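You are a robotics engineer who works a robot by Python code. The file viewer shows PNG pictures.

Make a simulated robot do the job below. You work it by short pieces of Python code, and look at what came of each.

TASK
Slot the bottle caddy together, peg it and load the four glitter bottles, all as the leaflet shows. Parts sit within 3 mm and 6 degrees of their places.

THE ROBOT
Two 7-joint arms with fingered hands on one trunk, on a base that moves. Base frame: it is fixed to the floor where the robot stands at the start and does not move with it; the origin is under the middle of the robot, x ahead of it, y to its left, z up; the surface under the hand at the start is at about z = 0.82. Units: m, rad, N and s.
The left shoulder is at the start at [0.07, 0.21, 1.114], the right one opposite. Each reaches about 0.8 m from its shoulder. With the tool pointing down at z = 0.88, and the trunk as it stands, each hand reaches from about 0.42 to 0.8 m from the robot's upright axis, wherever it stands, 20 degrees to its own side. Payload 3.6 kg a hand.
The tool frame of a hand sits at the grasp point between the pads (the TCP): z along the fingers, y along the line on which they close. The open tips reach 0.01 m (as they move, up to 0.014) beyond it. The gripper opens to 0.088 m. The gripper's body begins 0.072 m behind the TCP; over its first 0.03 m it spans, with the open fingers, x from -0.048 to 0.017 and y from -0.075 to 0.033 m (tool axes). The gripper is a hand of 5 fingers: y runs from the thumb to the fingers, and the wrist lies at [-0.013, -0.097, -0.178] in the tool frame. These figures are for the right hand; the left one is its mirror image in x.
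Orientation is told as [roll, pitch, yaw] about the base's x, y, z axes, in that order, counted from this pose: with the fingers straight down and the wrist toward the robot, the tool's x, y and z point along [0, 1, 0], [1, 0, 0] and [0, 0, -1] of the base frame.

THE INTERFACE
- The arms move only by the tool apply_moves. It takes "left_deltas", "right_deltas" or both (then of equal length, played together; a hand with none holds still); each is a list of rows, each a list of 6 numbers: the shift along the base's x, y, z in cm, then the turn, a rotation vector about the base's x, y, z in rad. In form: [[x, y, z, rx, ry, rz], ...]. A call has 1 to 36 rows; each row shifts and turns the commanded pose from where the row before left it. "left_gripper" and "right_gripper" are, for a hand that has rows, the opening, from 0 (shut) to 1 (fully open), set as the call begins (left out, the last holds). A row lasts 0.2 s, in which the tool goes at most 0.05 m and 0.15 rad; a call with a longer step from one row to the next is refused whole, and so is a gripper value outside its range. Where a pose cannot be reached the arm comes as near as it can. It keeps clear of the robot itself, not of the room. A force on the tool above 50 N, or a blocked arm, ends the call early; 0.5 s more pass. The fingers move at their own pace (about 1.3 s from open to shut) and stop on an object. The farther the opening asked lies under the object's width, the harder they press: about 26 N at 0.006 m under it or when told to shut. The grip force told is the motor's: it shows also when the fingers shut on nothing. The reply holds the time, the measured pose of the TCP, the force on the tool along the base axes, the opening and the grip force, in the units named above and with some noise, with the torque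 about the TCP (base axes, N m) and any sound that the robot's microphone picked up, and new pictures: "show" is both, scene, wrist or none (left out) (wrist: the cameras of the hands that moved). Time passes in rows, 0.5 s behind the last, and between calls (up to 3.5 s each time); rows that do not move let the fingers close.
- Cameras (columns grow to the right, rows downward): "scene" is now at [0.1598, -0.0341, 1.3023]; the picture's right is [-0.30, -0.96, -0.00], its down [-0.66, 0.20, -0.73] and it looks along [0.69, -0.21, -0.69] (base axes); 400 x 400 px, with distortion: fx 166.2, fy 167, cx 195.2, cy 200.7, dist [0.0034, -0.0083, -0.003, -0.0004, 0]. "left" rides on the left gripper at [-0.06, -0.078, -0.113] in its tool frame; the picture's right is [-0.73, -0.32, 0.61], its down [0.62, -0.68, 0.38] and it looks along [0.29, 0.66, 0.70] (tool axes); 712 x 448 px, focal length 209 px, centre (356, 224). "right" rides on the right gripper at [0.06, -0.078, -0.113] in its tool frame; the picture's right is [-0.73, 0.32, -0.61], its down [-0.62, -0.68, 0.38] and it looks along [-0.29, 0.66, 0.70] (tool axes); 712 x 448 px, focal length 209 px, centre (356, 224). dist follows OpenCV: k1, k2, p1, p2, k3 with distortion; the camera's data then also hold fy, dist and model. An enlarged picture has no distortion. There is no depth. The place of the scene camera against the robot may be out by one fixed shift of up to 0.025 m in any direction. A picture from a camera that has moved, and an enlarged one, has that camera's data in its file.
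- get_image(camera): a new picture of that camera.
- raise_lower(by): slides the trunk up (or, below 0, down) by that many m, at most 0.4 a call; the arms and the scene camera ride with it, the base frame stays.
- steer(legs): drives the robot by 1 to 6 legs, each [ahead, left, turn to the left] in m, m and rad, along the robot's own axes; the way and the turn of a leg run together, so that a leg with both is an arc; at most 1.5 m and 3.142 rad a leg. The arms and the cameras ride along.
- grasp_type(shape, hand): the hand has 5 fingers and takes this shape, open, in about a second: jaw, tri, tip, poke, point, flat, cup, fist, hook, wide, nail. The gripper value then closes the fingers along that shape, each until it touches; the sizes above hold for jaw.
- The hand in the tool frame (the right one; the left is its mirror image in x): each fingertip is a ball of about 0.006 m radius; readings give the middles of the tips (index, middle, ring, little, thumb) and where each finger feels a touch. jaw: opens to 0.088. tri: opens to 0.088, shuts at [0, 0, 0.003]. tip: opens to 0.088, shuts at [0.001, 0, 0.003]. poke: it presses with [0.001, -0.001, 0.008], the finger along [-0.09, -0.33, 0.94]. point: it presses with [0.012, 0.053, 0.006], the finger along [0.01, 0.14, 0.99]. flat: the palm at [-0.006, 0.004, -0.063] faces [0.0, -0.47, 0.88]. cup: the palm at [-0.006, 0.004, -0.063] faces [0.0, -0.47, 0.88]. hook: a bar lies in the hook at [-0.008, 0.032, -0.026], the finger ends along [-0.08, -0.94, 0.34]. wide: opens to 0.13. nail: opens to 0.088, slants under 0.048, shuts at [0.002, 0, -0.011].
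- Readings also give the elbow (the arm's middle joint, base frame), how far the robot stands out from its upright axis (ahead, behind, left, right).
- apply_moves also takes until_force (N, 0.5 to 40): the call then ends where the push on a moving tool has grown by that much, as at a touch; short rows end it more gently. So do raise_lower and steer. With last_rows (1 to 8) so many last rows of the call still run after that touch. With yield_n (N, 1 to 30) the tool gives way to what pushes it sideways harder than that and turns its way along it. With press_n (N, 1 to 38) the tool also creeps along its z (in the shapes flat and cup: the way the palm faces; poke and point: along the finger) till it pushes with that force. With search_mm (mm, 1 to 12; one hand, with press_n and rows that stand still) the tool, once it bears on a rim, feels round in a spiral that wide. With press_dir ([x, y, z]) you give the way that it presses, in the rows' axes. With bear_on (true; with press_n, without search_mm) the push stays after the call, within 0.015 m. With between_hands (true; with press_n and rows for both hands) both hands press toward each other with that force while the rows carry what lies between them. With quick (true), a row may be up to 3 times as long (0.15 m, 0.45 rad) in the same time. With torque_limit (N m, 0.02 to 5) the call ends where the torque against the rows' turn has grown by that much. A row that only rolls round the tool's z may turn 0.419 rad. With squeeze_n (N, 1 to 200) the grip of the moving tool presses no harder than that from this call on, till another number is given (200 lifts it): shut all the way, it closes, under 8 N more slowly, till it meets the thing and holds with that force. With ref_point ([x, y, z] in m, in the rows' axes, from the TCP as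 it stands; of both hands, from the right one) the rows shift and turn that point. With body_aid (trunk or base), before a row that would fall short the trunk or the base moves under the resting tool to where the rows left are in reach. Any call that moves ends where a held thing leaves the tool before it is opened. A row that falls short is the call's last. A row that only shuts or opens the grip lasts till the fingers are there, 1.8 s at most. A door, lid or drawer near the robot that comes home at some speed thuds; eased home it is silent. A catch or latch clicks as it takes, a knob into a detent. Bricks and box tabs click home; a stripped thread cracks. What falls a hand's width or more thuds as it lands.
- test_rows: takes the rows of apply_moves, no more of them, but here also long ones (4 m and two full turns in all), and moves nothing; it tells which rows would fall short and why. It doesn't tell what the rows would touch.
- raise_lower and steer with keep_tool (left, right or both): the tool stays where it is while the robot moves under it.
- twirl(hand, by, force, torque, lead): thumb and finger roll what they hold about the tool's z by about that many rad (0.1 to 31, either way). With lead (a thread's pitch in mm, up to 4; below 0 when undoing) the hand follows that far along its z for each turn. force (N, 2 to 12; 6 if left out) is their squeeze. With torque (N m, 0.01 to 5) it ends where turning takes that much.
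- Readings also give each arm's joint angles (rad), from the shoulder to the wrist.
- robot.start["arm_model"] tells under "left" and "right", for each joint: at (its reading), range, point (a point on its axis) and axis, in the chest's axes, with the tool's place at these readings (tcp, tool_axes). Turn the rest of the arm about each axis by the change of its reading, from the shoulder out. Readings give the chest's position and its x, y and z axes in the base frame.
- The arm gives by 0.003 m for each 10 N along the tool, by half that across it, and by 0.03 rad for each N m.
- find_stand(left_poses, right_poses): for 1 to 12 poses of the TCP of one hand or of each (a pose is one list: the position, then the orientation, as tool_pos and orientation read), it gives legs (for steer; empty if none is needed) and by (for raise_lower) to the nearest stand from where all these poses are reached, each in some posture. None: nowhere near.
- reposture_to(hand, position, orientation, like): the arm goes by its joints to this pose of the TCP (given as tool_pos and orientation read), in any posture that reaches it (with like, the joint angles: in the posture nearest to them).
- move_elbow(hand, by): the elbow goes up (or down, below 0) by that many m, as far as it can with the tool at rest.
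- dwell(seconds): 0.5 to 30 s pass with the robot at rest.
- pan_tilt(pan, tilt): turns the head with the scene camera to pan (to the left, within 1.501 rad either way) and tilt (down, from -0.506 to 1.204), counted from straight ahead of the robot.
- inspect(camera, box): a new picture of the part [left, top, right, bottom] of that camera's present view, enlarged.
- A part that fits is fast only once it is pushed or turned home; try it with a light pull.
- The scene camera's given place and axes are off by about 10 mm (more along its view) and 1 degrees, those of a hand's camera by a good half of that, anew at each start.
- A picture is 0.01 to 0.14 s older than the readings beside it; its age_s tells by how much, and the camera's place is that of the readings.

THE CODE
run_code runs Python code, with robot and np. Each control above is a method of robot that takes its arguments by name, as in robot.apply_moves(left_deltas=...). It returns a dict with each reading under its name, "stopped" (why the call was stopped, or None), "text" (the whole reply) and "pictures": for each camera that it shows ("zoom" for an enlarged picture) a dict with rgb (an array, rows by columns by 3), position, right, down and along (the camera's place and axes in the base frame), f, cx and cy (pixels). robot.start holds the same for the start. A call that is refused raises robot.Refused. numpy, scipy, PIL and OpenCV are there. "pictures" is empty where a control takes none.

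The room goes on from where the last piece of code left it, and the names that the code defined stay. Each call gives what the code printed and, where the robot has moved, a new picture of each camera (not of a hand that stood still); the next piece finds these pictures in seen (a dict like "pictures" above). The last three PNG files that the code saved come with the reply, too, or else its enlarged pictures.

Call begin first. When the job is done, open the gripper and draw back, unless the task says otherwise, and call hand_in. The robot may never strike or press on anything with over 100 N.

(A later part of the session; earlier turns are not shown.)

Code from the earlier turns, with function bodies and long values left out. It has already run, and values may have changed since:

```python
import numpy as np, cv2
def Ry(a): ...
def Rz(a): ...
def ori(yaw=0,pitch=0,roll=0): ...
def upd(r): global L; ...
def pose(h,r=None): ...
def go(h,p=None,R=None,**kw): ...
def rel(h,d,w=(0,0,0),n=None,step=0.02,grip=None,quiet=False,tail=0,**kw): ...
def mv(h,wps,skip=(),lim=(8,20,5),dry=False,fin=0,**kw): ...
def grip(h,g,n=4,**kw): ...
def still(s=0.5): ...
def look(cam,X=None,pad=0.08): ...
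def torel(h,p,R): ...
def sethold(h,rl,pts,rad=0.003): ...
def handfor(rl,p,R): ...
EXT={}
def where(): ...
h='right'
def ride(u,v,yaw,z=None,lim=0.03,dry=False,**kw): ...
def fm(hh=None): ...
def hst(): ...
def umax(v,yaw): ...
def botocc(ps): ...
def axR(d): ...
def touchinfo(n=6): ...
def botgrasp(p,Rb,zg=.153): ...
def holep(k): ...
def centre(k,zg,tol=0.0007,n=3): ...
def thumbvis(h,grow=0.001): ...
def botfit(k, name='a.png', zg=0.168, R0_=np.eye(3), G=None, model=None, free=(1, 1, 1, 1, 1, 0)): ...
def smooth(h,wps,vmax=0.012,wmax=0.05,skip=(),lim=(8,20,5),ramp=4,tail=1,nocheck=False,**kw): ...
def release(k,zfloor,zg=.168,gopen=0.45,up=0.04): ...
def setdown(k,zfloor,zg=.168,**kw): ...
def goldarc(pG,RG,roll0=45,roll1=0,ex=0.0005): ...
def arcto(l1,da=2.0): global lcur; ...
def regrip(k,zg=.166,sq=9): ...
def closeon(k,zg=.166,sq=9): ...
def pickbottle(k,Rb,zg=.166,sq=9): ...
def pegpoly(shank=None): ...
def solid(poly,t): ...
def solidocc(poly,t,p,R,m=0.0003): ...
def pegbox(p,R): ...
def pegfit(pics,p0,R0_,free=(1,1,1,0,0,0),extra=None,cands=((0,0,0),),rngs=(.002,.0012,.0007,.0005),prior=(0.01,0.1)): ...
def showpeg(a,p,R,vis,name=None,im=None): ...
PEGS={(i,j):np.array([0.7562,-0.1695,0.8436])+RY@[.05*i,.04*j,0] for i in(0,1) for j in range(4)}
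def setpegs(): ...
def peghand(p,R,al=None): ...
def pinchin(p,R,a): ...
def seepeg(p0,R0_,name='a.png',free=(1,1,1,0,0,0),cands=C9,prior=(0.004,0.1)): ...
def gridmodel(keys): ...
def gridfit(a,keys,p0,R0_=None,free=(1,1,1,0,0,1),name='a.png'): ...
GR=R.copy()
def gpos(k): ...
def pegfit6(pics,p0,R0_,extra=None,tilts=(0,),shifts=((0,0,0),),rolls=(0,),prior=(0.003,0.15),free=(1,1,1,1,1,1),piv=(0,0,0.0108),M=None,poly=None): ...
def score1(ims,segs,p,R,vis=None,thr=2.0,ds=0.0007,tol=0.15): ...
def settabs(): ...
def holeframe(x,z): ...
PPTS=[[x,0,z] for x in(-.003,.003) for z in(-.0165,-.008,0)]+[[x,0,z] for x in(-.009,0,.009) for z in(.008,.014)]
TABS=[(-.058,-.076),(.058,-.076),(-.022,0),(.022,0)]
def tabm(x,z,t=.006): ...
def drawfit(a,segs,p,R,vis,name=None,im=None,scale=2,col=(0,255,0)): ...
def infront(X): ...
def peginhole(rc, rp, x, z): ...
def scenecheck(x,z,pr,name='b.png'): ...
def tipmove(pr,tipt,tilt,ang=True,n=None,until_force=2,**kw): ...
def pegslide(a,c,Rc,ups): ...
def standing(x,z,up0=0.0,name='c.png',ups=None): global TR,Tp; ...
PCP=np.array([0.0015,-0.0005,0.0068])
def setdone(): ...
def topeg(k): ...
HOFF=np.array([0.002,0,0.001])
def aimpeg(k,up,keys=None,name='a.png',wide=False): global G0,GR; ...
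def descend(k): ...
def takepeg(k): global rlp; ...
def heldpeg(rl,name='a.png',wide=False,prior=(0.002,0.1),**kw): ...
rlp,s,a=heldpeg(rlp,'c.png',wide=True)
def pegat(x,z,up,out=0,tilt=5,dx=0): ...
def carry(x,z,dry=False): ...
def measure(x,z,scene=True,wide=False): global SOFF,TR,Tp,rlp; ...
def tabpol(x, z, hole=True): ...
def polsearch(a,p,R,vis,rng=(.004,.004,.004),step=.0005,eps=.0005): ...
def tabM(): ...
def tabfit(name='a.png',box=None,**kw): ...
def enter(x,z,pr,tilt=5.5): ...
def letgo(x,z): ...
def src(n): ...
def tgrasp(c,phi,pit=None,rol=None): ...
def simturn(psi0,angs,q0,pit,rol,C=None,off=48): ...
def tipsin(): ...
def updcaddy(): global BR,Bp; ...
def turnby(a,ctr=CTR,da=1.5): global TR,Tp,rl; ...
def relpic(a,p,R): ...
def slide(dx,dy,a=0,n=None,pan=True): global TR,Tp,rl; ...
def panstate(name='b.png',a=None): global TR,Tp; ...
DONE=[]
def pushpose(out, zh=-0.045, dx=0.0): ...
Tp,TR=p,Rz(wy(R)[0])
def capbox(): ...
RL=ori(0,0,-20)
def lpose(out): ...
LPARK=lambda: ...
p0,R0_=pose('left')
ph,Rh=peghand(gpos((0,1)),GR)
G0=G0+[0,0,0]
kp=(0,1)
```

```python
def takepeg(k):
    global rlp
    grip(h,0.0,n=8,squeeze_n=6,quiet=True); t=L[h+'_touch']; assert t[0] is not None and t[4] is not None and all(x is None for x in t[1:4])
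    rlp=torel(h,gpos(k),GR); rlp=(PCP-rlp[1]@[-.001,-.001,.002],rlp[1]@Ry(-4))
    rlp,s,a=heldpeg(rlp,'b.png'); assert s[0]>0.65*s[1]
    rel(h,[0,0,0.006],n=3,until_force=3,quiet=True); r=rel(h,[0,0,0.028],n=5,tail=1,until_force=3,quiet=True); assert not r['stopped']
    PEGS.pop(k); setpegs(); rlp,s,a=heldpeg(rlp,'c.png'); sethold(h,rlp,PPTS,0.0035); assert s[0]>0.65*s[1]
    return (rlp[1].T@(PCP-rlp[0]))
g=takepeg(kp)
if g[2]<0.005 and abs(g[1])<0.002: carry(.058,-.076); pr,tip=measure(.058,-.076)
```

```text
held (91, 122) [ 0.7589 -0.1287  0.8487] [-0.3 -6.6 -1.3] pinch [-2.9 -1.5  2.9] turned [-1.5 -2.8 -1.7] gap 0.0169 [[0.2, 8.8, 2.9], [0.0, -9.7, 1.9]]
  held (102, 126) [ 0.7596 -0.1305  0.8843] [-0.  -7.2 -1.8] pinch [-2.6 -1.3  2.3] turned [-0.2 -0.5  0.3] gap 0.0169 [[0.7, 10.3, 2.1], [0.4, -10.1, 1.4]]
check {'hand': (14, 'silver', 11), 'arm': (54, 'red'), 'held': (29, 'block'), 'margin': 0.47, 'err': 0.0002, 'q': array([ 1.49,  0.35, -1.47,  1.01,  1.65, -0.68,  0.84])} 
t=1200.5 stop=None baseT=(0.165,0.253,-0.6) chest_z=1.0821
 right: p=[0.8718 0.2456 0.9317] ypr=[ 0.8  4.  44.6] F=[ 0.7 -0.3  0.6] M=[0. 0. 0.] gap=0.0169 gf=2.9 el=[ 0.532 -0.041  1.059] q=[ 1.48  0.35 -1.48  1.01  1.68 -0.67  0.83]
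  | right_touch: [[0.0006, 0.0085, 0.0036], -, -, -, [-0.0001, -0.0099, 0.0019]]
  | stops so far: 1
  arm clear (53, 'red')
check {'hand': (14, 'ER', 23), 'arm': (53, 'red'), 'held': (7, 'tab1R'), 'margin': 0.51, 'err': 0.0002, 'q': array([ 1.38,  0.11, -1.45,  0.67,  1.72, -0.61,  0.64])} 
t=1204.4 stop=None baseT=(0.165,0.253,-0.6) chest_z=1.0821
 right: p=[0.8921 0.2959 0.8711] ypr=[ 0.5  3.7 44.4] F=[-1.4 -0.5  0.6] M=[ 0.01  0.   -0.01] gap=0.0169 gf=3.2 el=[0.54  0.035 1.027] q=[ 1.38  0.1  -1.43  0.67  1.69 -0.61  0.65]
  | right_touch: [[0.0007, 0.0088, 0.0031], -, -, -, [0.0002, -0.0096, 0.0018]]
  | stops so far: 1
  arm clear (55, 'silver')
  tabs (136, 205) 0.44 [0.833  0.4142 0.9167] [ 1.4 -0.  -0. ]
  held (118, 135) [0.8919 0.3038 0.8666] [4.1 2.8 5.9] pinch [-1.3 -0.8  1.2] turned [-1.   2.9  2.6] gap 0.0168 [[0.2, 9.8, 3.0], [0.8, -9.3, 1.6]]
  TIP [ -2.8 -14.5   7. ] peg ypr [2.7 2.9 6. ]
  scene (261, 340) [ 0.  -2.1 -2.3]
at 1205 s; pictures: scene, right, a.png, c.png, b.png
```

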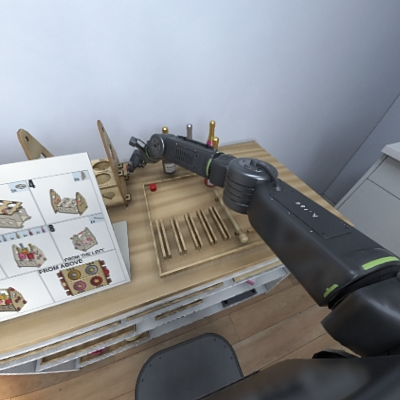

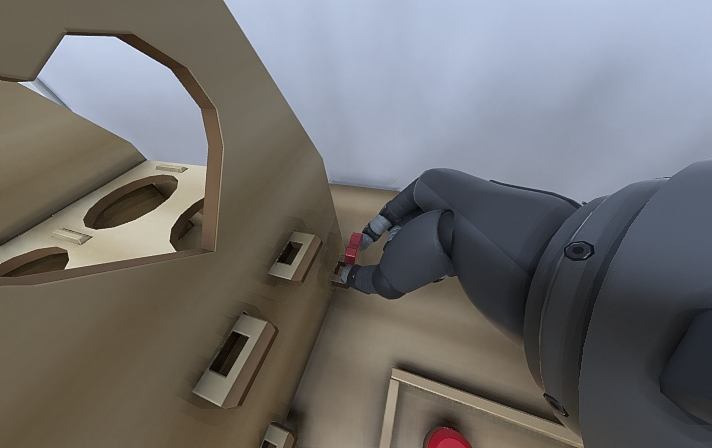

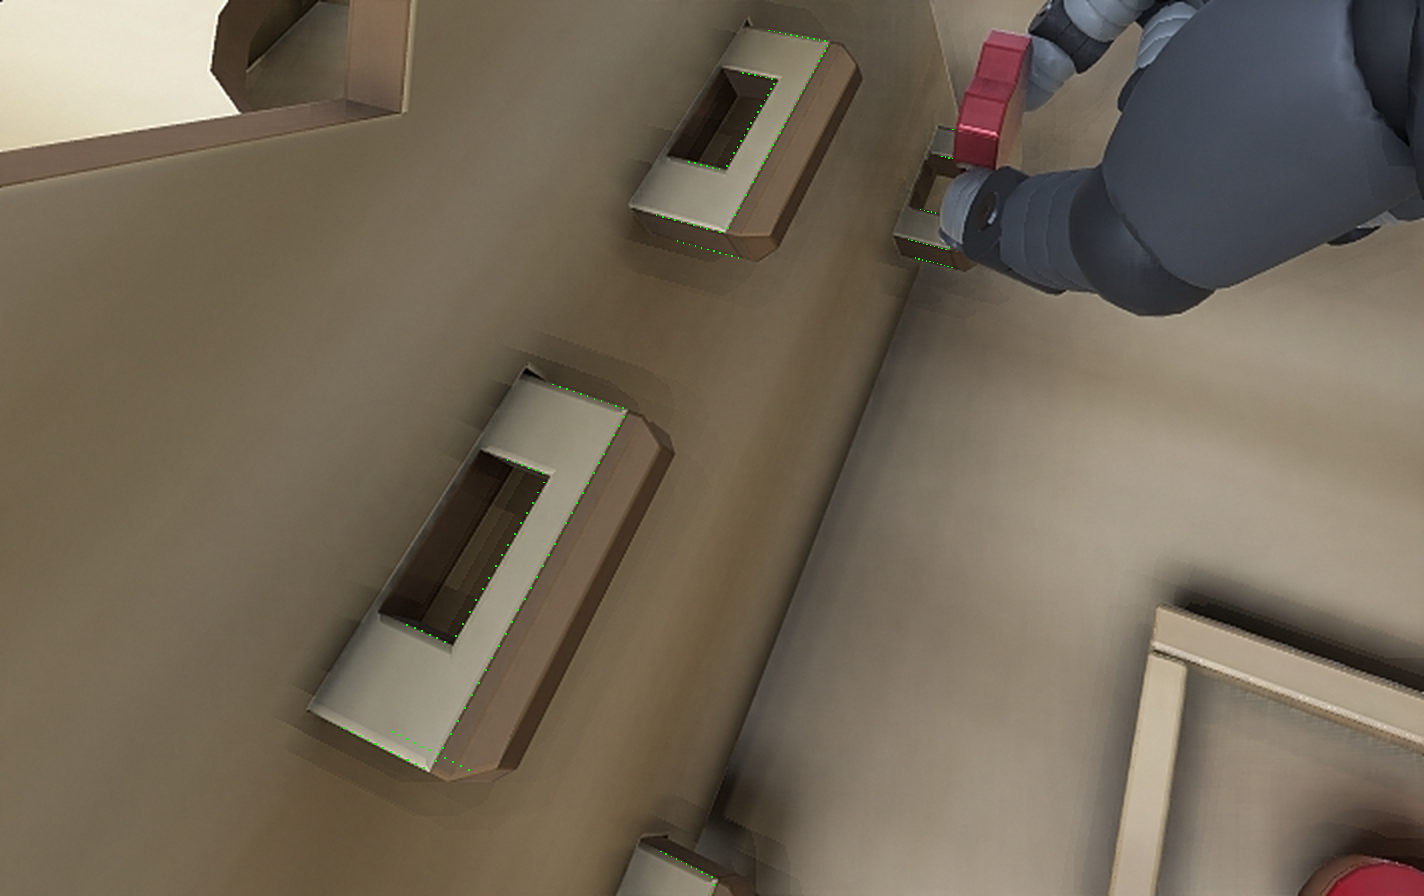

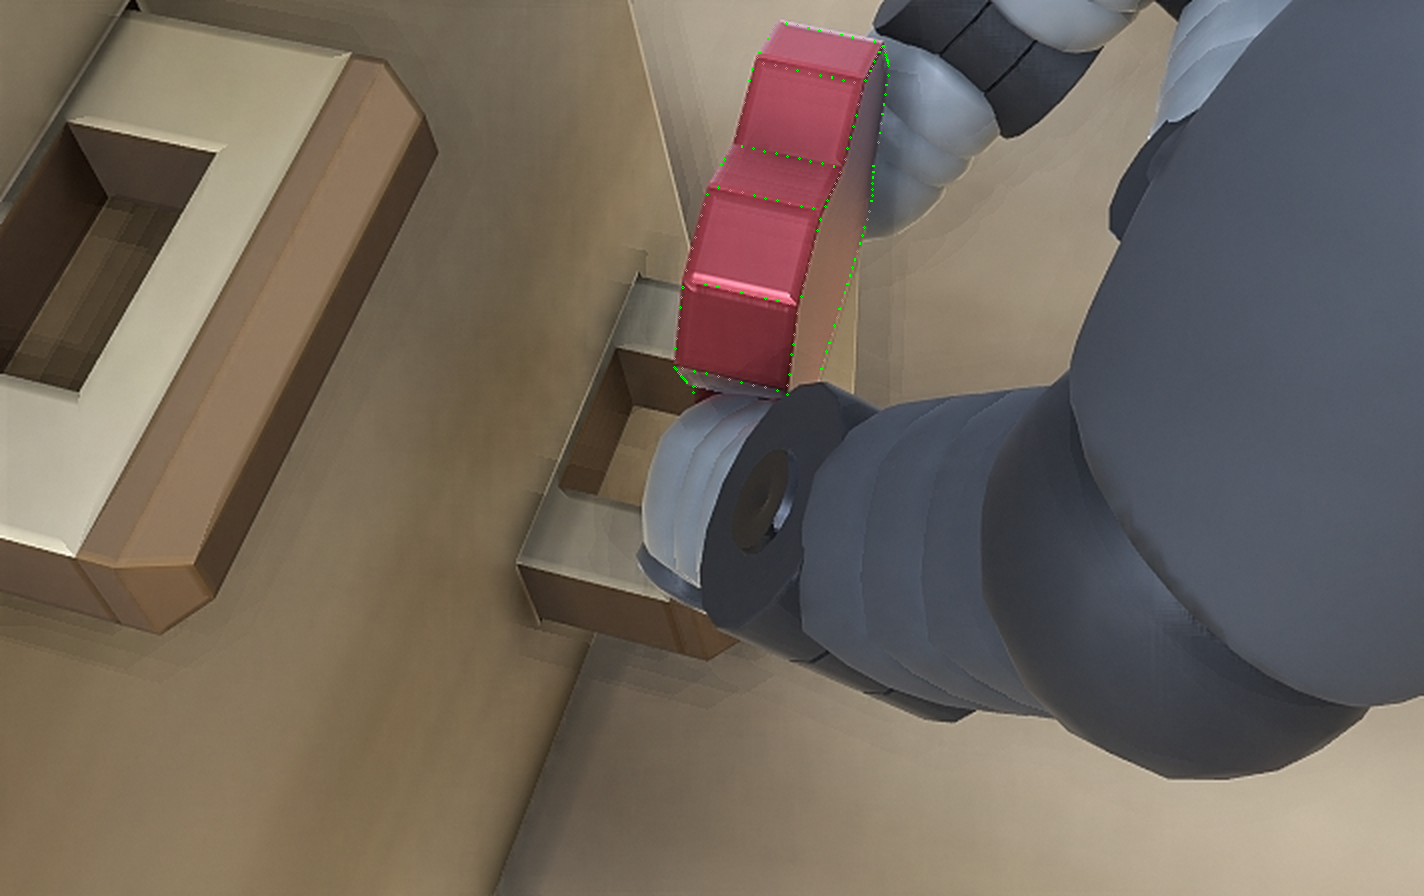

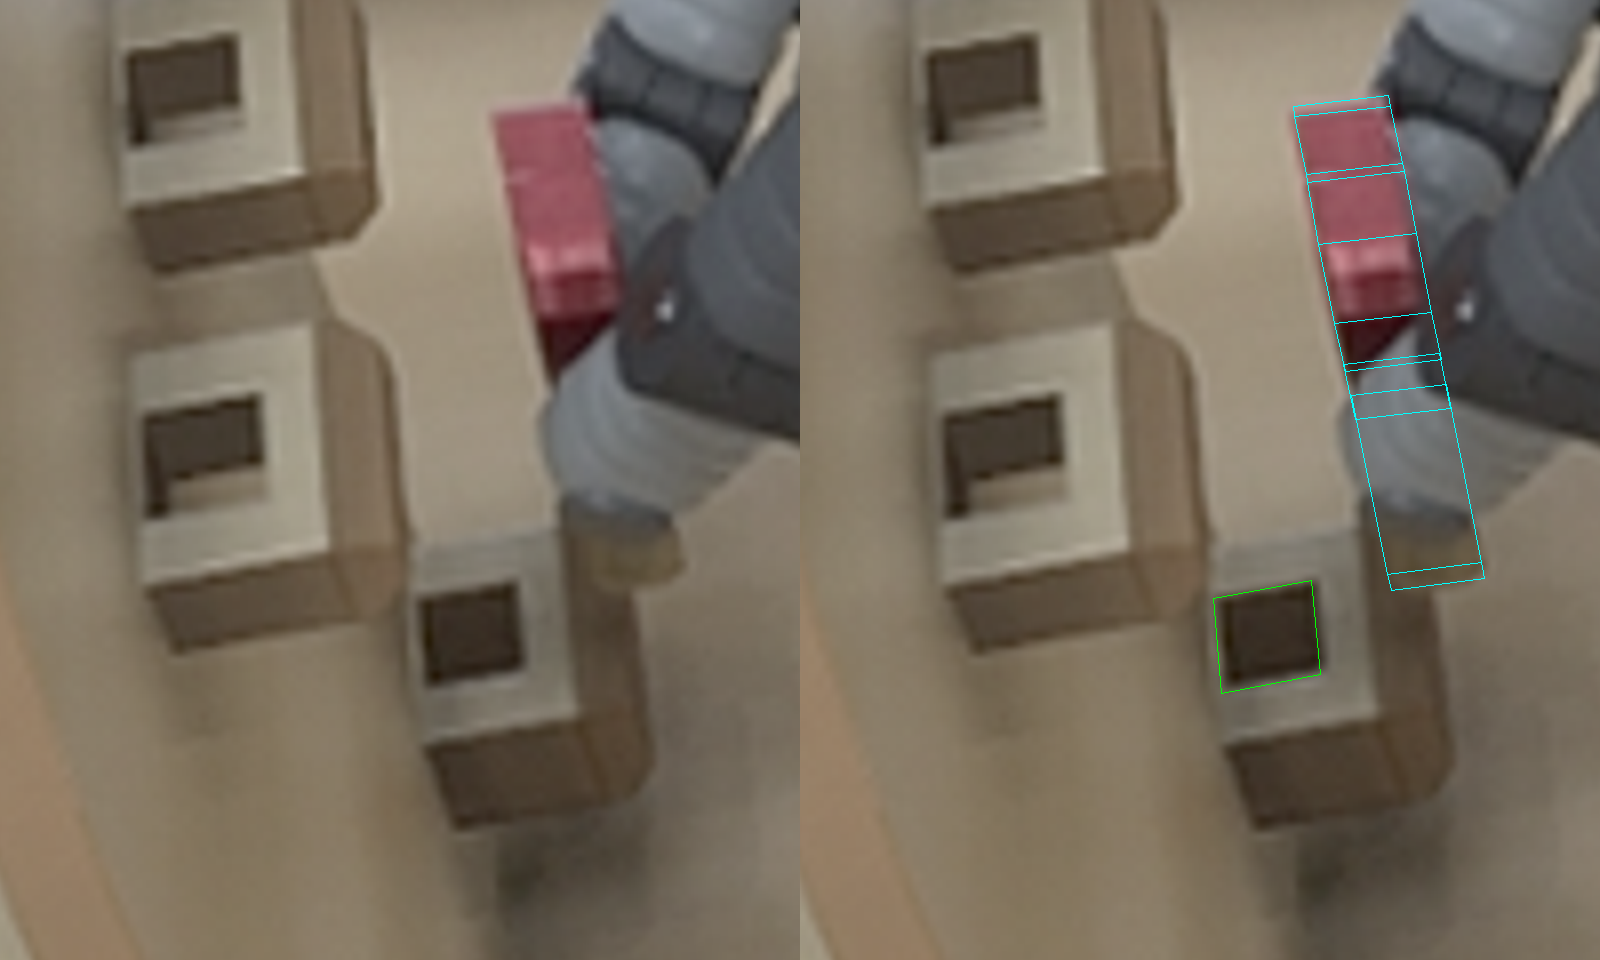

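```python
def insert(x,z,pr,tilt=5.5):
    tipmove(pr,[0,-0.0012,0.0035],tilt); assert not L['stopped']; pr,tip=measure(x,z,scene=False)
    if abs(tip[0])>0.003 or abs(tip[1]+0.0012)>0.0025: raise RuntimeError('off')
    pr=tipmove(pr,[0,-0.0005,0.0015],tilt)
    if L['stopped']: raise RuntimeError('touch')
    pr=tipmove(pr,[0,-0.0001,-0.004],tilt,n=6,until_force=2.5); pr,tip=measure(x,z,scene=False)
    if tip[2]>-0.0018 or abs(tip[0])>0.0018 or abs(tip[1])>0.0015: scenecheck(x,z,pr); raise RuntimeError('not in')
    rel(h,TR@[-0.5*tip[0],0.0008,-0.0105-tip[2]],n=8,tail=3,until_force=4,quiet=True); hst()
    pr,tip=measure(x,z)
    return pr,tip
pr,tip=insert(.058,-.076,pr)
if tip[2]<-0.007: pr=letgo(.058,-.076)
```

```text
hand [0.8932 0.3102 0.8675] [-2.1  0.6 44.1] F [0.35 0.34 0.15] 
  tabs (80, 188) 0.45 [0.8326 0.4141 0.9167] [ 1.2 -0.1 -0. ]
  held (110, 139) [0.8927 0.3175 0.8637] [-0.5 -0.9  5.2] pinch [-1.1 -1.2  1.1] turned [-0.1 -0.9 -2. ] gap 0.0143 [[-0.9, 9.0, 3.1], [-1.0, -9.8, 2.2]]
  TIP [ 0.2 -0.7  4. ] peg ypr [-1.7 -0.8  5.2]
  hand [0.8924 0.3104 0.865 ] [-0.7  1.5 44.5] F [-0.09 -0.03  0.05] 
  hand [0.8921 0.3108 0.8605] [-0.7  1.5 44.5] F [ 0.88 -0.35  0.06] 
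  tabs (90, 195) 0.44 [0.8326 0.4147 0.9169] [ 1.3 -0.1 -0.1]
  held (114, 140) [0.8922 0.3188 0.8563] [1.2 0.2 6.5] pinch [-0.7 -1.1  0.2] turned [0.7 0.3 0.2] gap 0.0151 [[-0.2, 9.7, 2.5], [0.5, -10.4, 1.3]]
  TIP [-0.9  0.3 -3.7] peg ypr [-0.1  0.4  6.6]
  hand [0.8926 0.3108 0.8542] [-0.7  1.5 44.5] F [ 0.25 -1.56  0.37] 
  tabs (90, 195) 0.45 [0.8329 0.4151 0.9172] [ 1.2 -0.1 -0.1]
  held (112, 138) [0.8925 0.3195 0.8508] [1.9 1.  5.5] pinch [-1.2 -0.9 -0.1] turned [-1.   0.7  0.7] gap 0.0171 [[0.0, 10.3, 2.8], [1.3, -10.9, 4.3]]
  TIP [-0.8  0.5 -9.5] peg ypr [0.8 1.  5.6]
  scene (235, 340) [ 0.  -2.7 -2.6]
  hand [0.8911 0.3006 0.8572] [-0.9  1.7 44.4] F [-0.01 -0.22  0.3 ] 
  hand [0.8923 0.2787 0.8787] [-0.9  1.7 44.4] F [-0.2   0.02 -0.2 ] 
  tabs (171, 229) 0.42 [0.8333 0.4152 0.9171] [ 1.4 -0.  -0.3]
  standing (114, 152) [ 0.3 -0.1  0.5] [-0.4 -2.   1.2]
  scene (197, 255) [ 0.  -2.5 -2.9]
at 1219 s; pictures: scene, right, a.png, c.png, b.png
```

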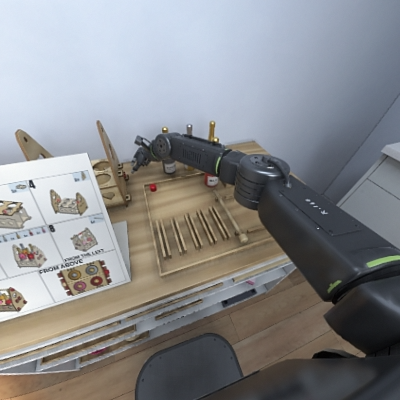

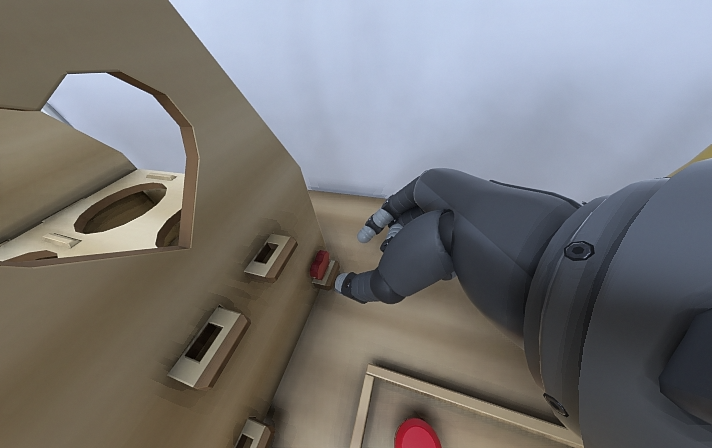

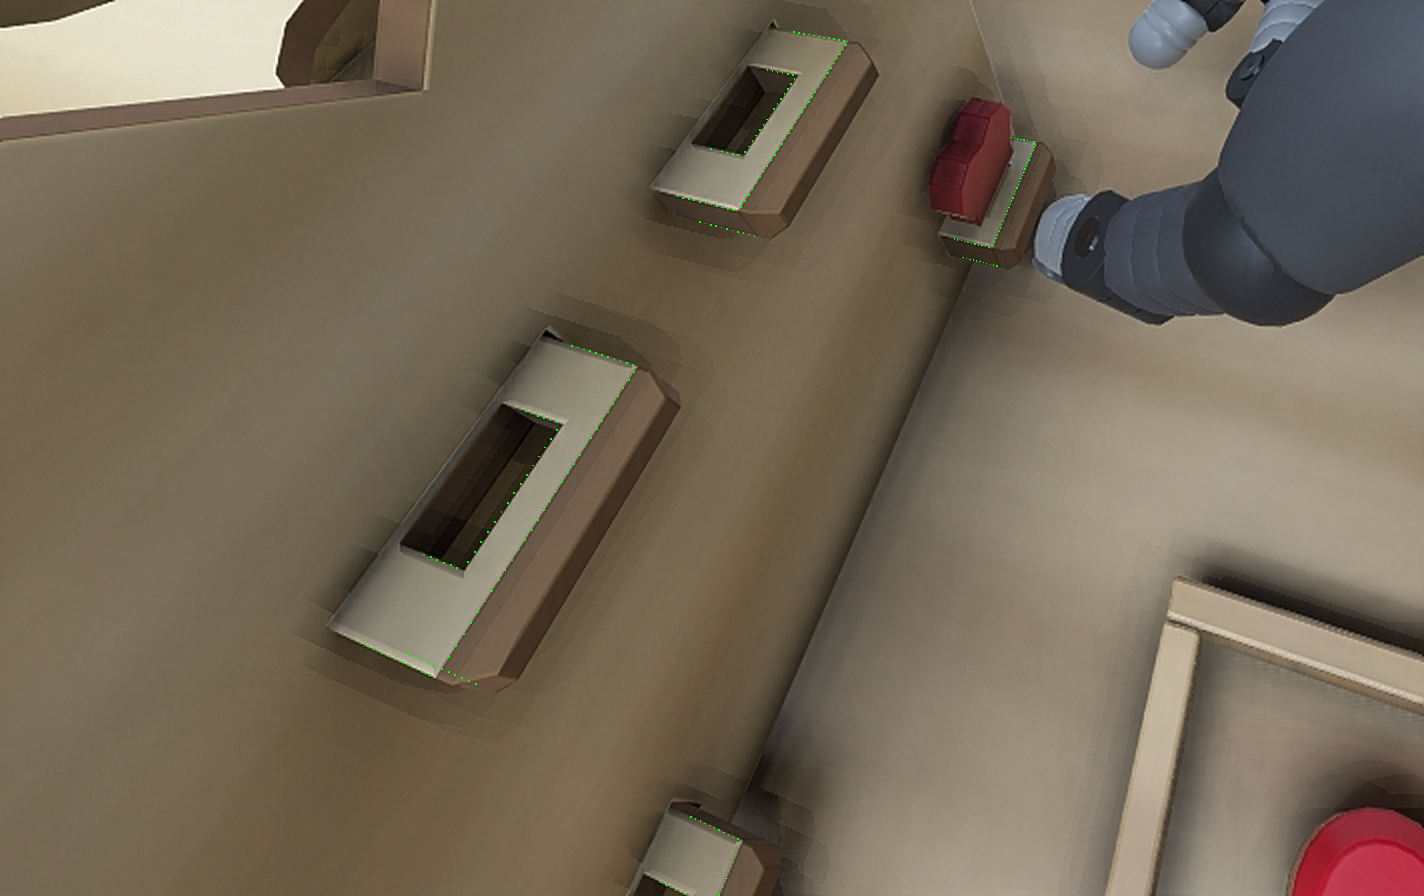

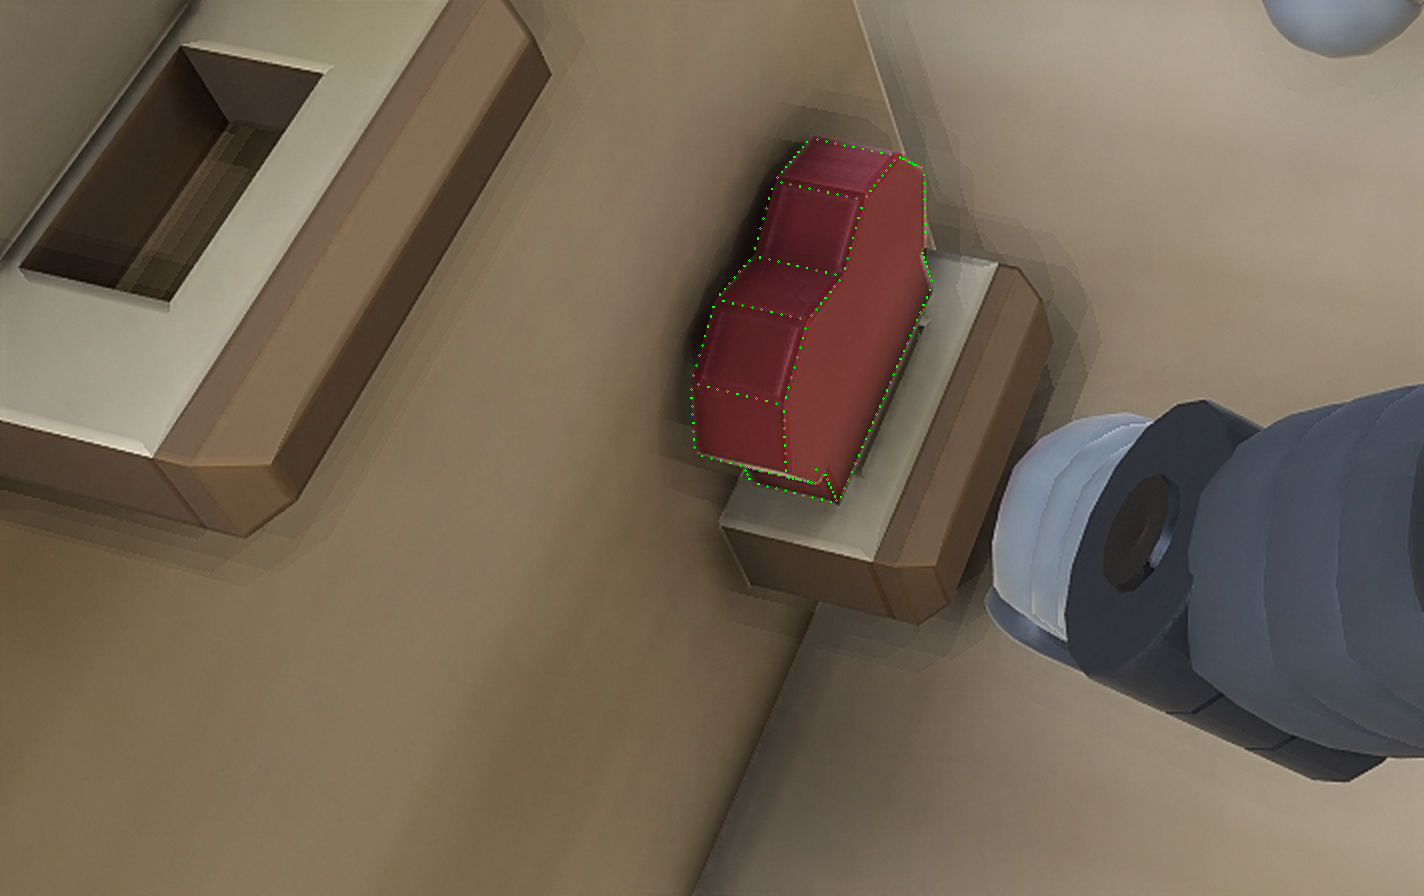

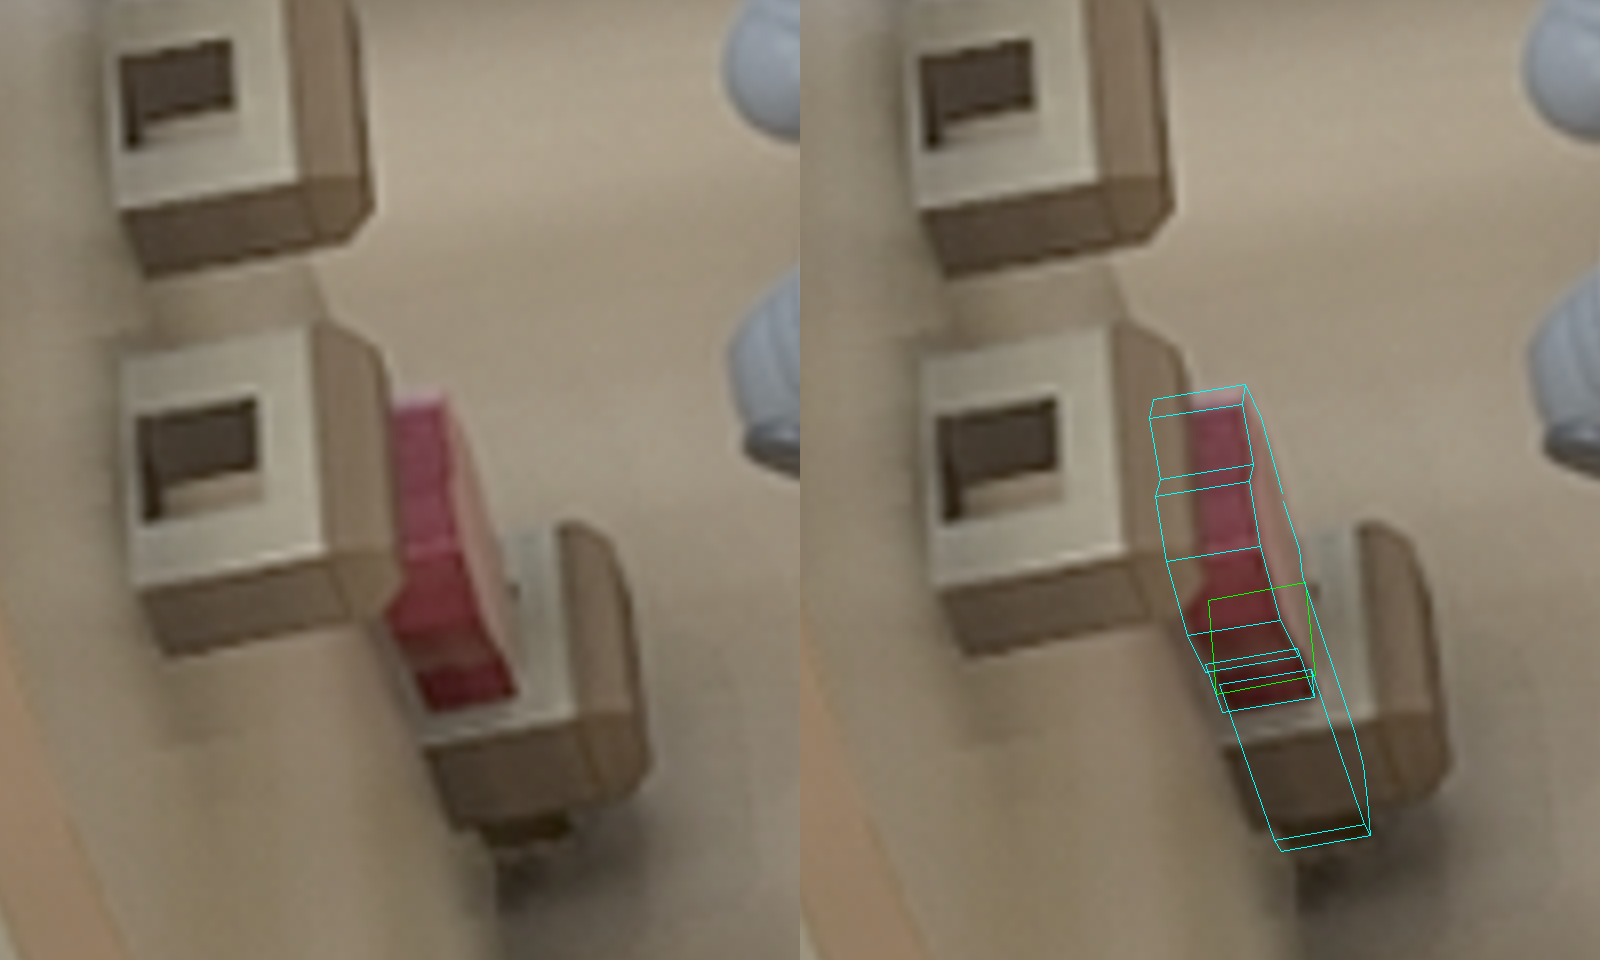

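```python
def topeg(k):
    ph,Rh=peghand(gpos(k),GR); ph=ph+HOFF; p0,R0_=pose(h); wps=[]
    if p0[1]>0.1: wps=[(np.array([min(p0[0]-0.02,0.82),min(p0[1]-0.01,0.265),max(p0[2]+0.05,0.96)]),R0_),(np.array([0.68,0.14,1.04]),Rh),(np.array([0.68,-0.08,1.02]),Rh)]
    wps+=[(ph+[-0.01,-0.015,0.06],Rh),(ph+[0,0,0.028],Rh)]
    mv(h,wps,step=0.03,grip=0.38); still(0.5)
def carry(x,z,dry=False):
    ph,Rh=handfor(rlp,*pegat(x,z,0.008,0.012,7)); p0,R0_=pose(h)
    wps=[(p0+[-0.02,-0.015,0.04],R0_),(np.array([0.68,-0.10,1.01]),Rh),(np.array([0.68,0.14,1.04]),Rh),(ph+[-0.035,-0.032,0.06 if z<0 else 0.03],Rh)]
    if dry: return mv(h,wps+[(ph+[0,-0.012,0.01],Rh),(ph,Rh)],dry=True)
    mv(h,wps,step=0.025,astep=0.08); mv(h,[(ph+[0,-0.012,0.01],Rh),(ph,Rh)],step=0.01,until_force=3,lim=(5,20,4)); still(0.5)
def tabM():
    M=[]; hp_,hR_=pose(h); cam=TR.T@(hp_+hR_@EXT[h][0]-Tp)
    for x,z in TABS:
        t=.008 if z<0 else .006
        M+=[(np.array(a_),np.array(b_)) for a_,b_,_ in tabpol(x,z,(x,z) not in DONE)]+[(np.array([x+.013,-.094,z]),np.array([x+.013,-.103,z]))]
        if cam[0]<x-0.025: M+=[(np.array([x-.013,-.094,z-t]),np.array([x-.013,-.103,z-t]))]
    return M
kp=(1,1); topeg(kp); descend(kp); g=takepeg(kp)
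if g[2]<0.005 and abs(g[1])<0.002: carry(-.058,-.076); pr,tip=measure(-.058,-.076)
```

```text
check {'hand': (12, 'peg11', 39), 'arm': (63, 'red'), 'held': (999,), 'margin': 0.4, 'err': 0.0002, 'q': array([ 1.43,  1.04, -1.57,  1.03,  2.32, -0.76, -0.17])} 
t=1225.4 stop=None baseT=(0.165,0.253,-0.6) chest_z=1.0856
 right: p=[ 0.8103 -0.1331  0.883 ] ypr=[-1.1 -3.8 36. ] F=[ 0.1  0.8 -0.5] M=[-0.01 -0.01  0.01] gap=0.0328 gf=0.2 el=[ 0.411 -0.21   1.055] q=[ 1.38  1.03 -1.51  1.03  2.28 -0.77 -0.17]
  | stops so far: 1
  arm clear (138, 'block')
 grid (128, 157) [ 0.7577 -0.1694  0.8427] 1.38 d [ -2.6  -2.8 -14.5] w [ 0.08  0.18 -0.19] pinch in peg [ 2.6  1.4 35.7]
 grid (147, 166) [ 0.7584 -0.1695  0.8424] 1.28 d [ -0.6   0.6 -12.2] w [ 0.06  0.14 -0.21] pinch in peg [ 0.6 -1.9 21.4]
 grid (152, 174) [ 0.7577 -0.1693  0.8433] 1.2 d [ 0.3  0.1 -0.4] w [-0.24 -0.41  0.21] pinch in peg [-0.3 -1.4  9.6]
  held (95, 131) [ 0.8082 -0.129   0.8506] [ 0.1 -3.5  0. ] pinch [-1.8 -0.8  2.1] turned [-0.1  0.5 -1. ] gap 0.0186 [[0.8, 11.5, 1.2], [-0.4, -8.9, 2.3]]
  held (71, 87) [ 0.8098 -0.129   0.8832] [ 1.9 -6.3 -0.6] pinch [-2.5 -0.4  2.2] turned [-0.5 -2.8  1.8] gap 0.0186 [[1.3, 10.6, 1.0], [0.3, -9.3, 1.9]]
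check {'hand': (42, 'ER', 23), 'arm': (140, 'red'), 'held': (29, 'block'), 'margin': 0.46, 'err': 0.0002, 'q': array([ 1.56,  0.62, -1.63,  1.78,  1.04, -0.71,  1.72])} 
t=1240.3 stop=None baseT=(0.165,0.253,-0.6) chest_z=1.0714
 right: p=[0.7404 0.2646 0.934 ] ypr=[-1.9  3.2 43.6] F=[ 0.3  0.3 -0.7] M=[-0.02  0.04 -0.01] gap=0.0192 gf=3.1 el=[ 0.498 -0.119  1.078] q=[ 1.59  0.63 -1.63  1.79  1.07 -0.71  1.71]
  | right_touch: [[0.0013, 0.0111, 0.002], -, -, -, [0.0003, -0.0091, 0.0023]]
  | stops so far: 1
  arm clear (139, 'red')
check {'hand': (10, 'ER', 39), 'arm': (113, 'red'), 'held': (9, 'tab0R'), 'margin': 0.72, 'err': 0.0001, 'q': array([ 1.48,  0.46, -1.67,  1.55,  1.01, -0.61,  1.68])} 
t=1244.0 stop=None baseT=(0.165,0.253,-0.6) chest_z=1.0714
 right: p=[0.7768 0.2976 0.8736] ypr=[-1.8  3.4 43.5] F=[-0.1 -0.3 -0.4] M=[ 0.03  0.01 -0.03] gap=0.0203 gf=3.2 el=[ 0.519 -0.075  1.042] q=[ 1.46  0.46 -1.65  1.55  1.   -0.62  1.67]
  | right_touch: [[0.0016, 0.0107, 0.0025], -, -, -, [0.0016, -0.0082, 0.0014]]
  | stops so far: 1
  arm clear (118, 'red')
  tabs (172, 181) 0.39 [0.8326 0.4142 0.9156] [ 1.4  0.2 -0.3]
  held (106, 123) [0.7767 0.3045 0.8689] [0.6 2.6 5.7] pinch [-2.  -0.9  0.3] turned [-1.3  2.4 -1.2] gap 0.0203 [[1.5, 11.7, 2.1], [0.7, -8.8, 2.6]]
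  TIP [ -1.2 -10.8   9.7] peg ypr [-0.8  2.4  6. ]
  scene (135, 255) [ 0.  -1.7 -1. ]
at 1244 s; pictures: scene, right, a.png, c.png, b.png
```

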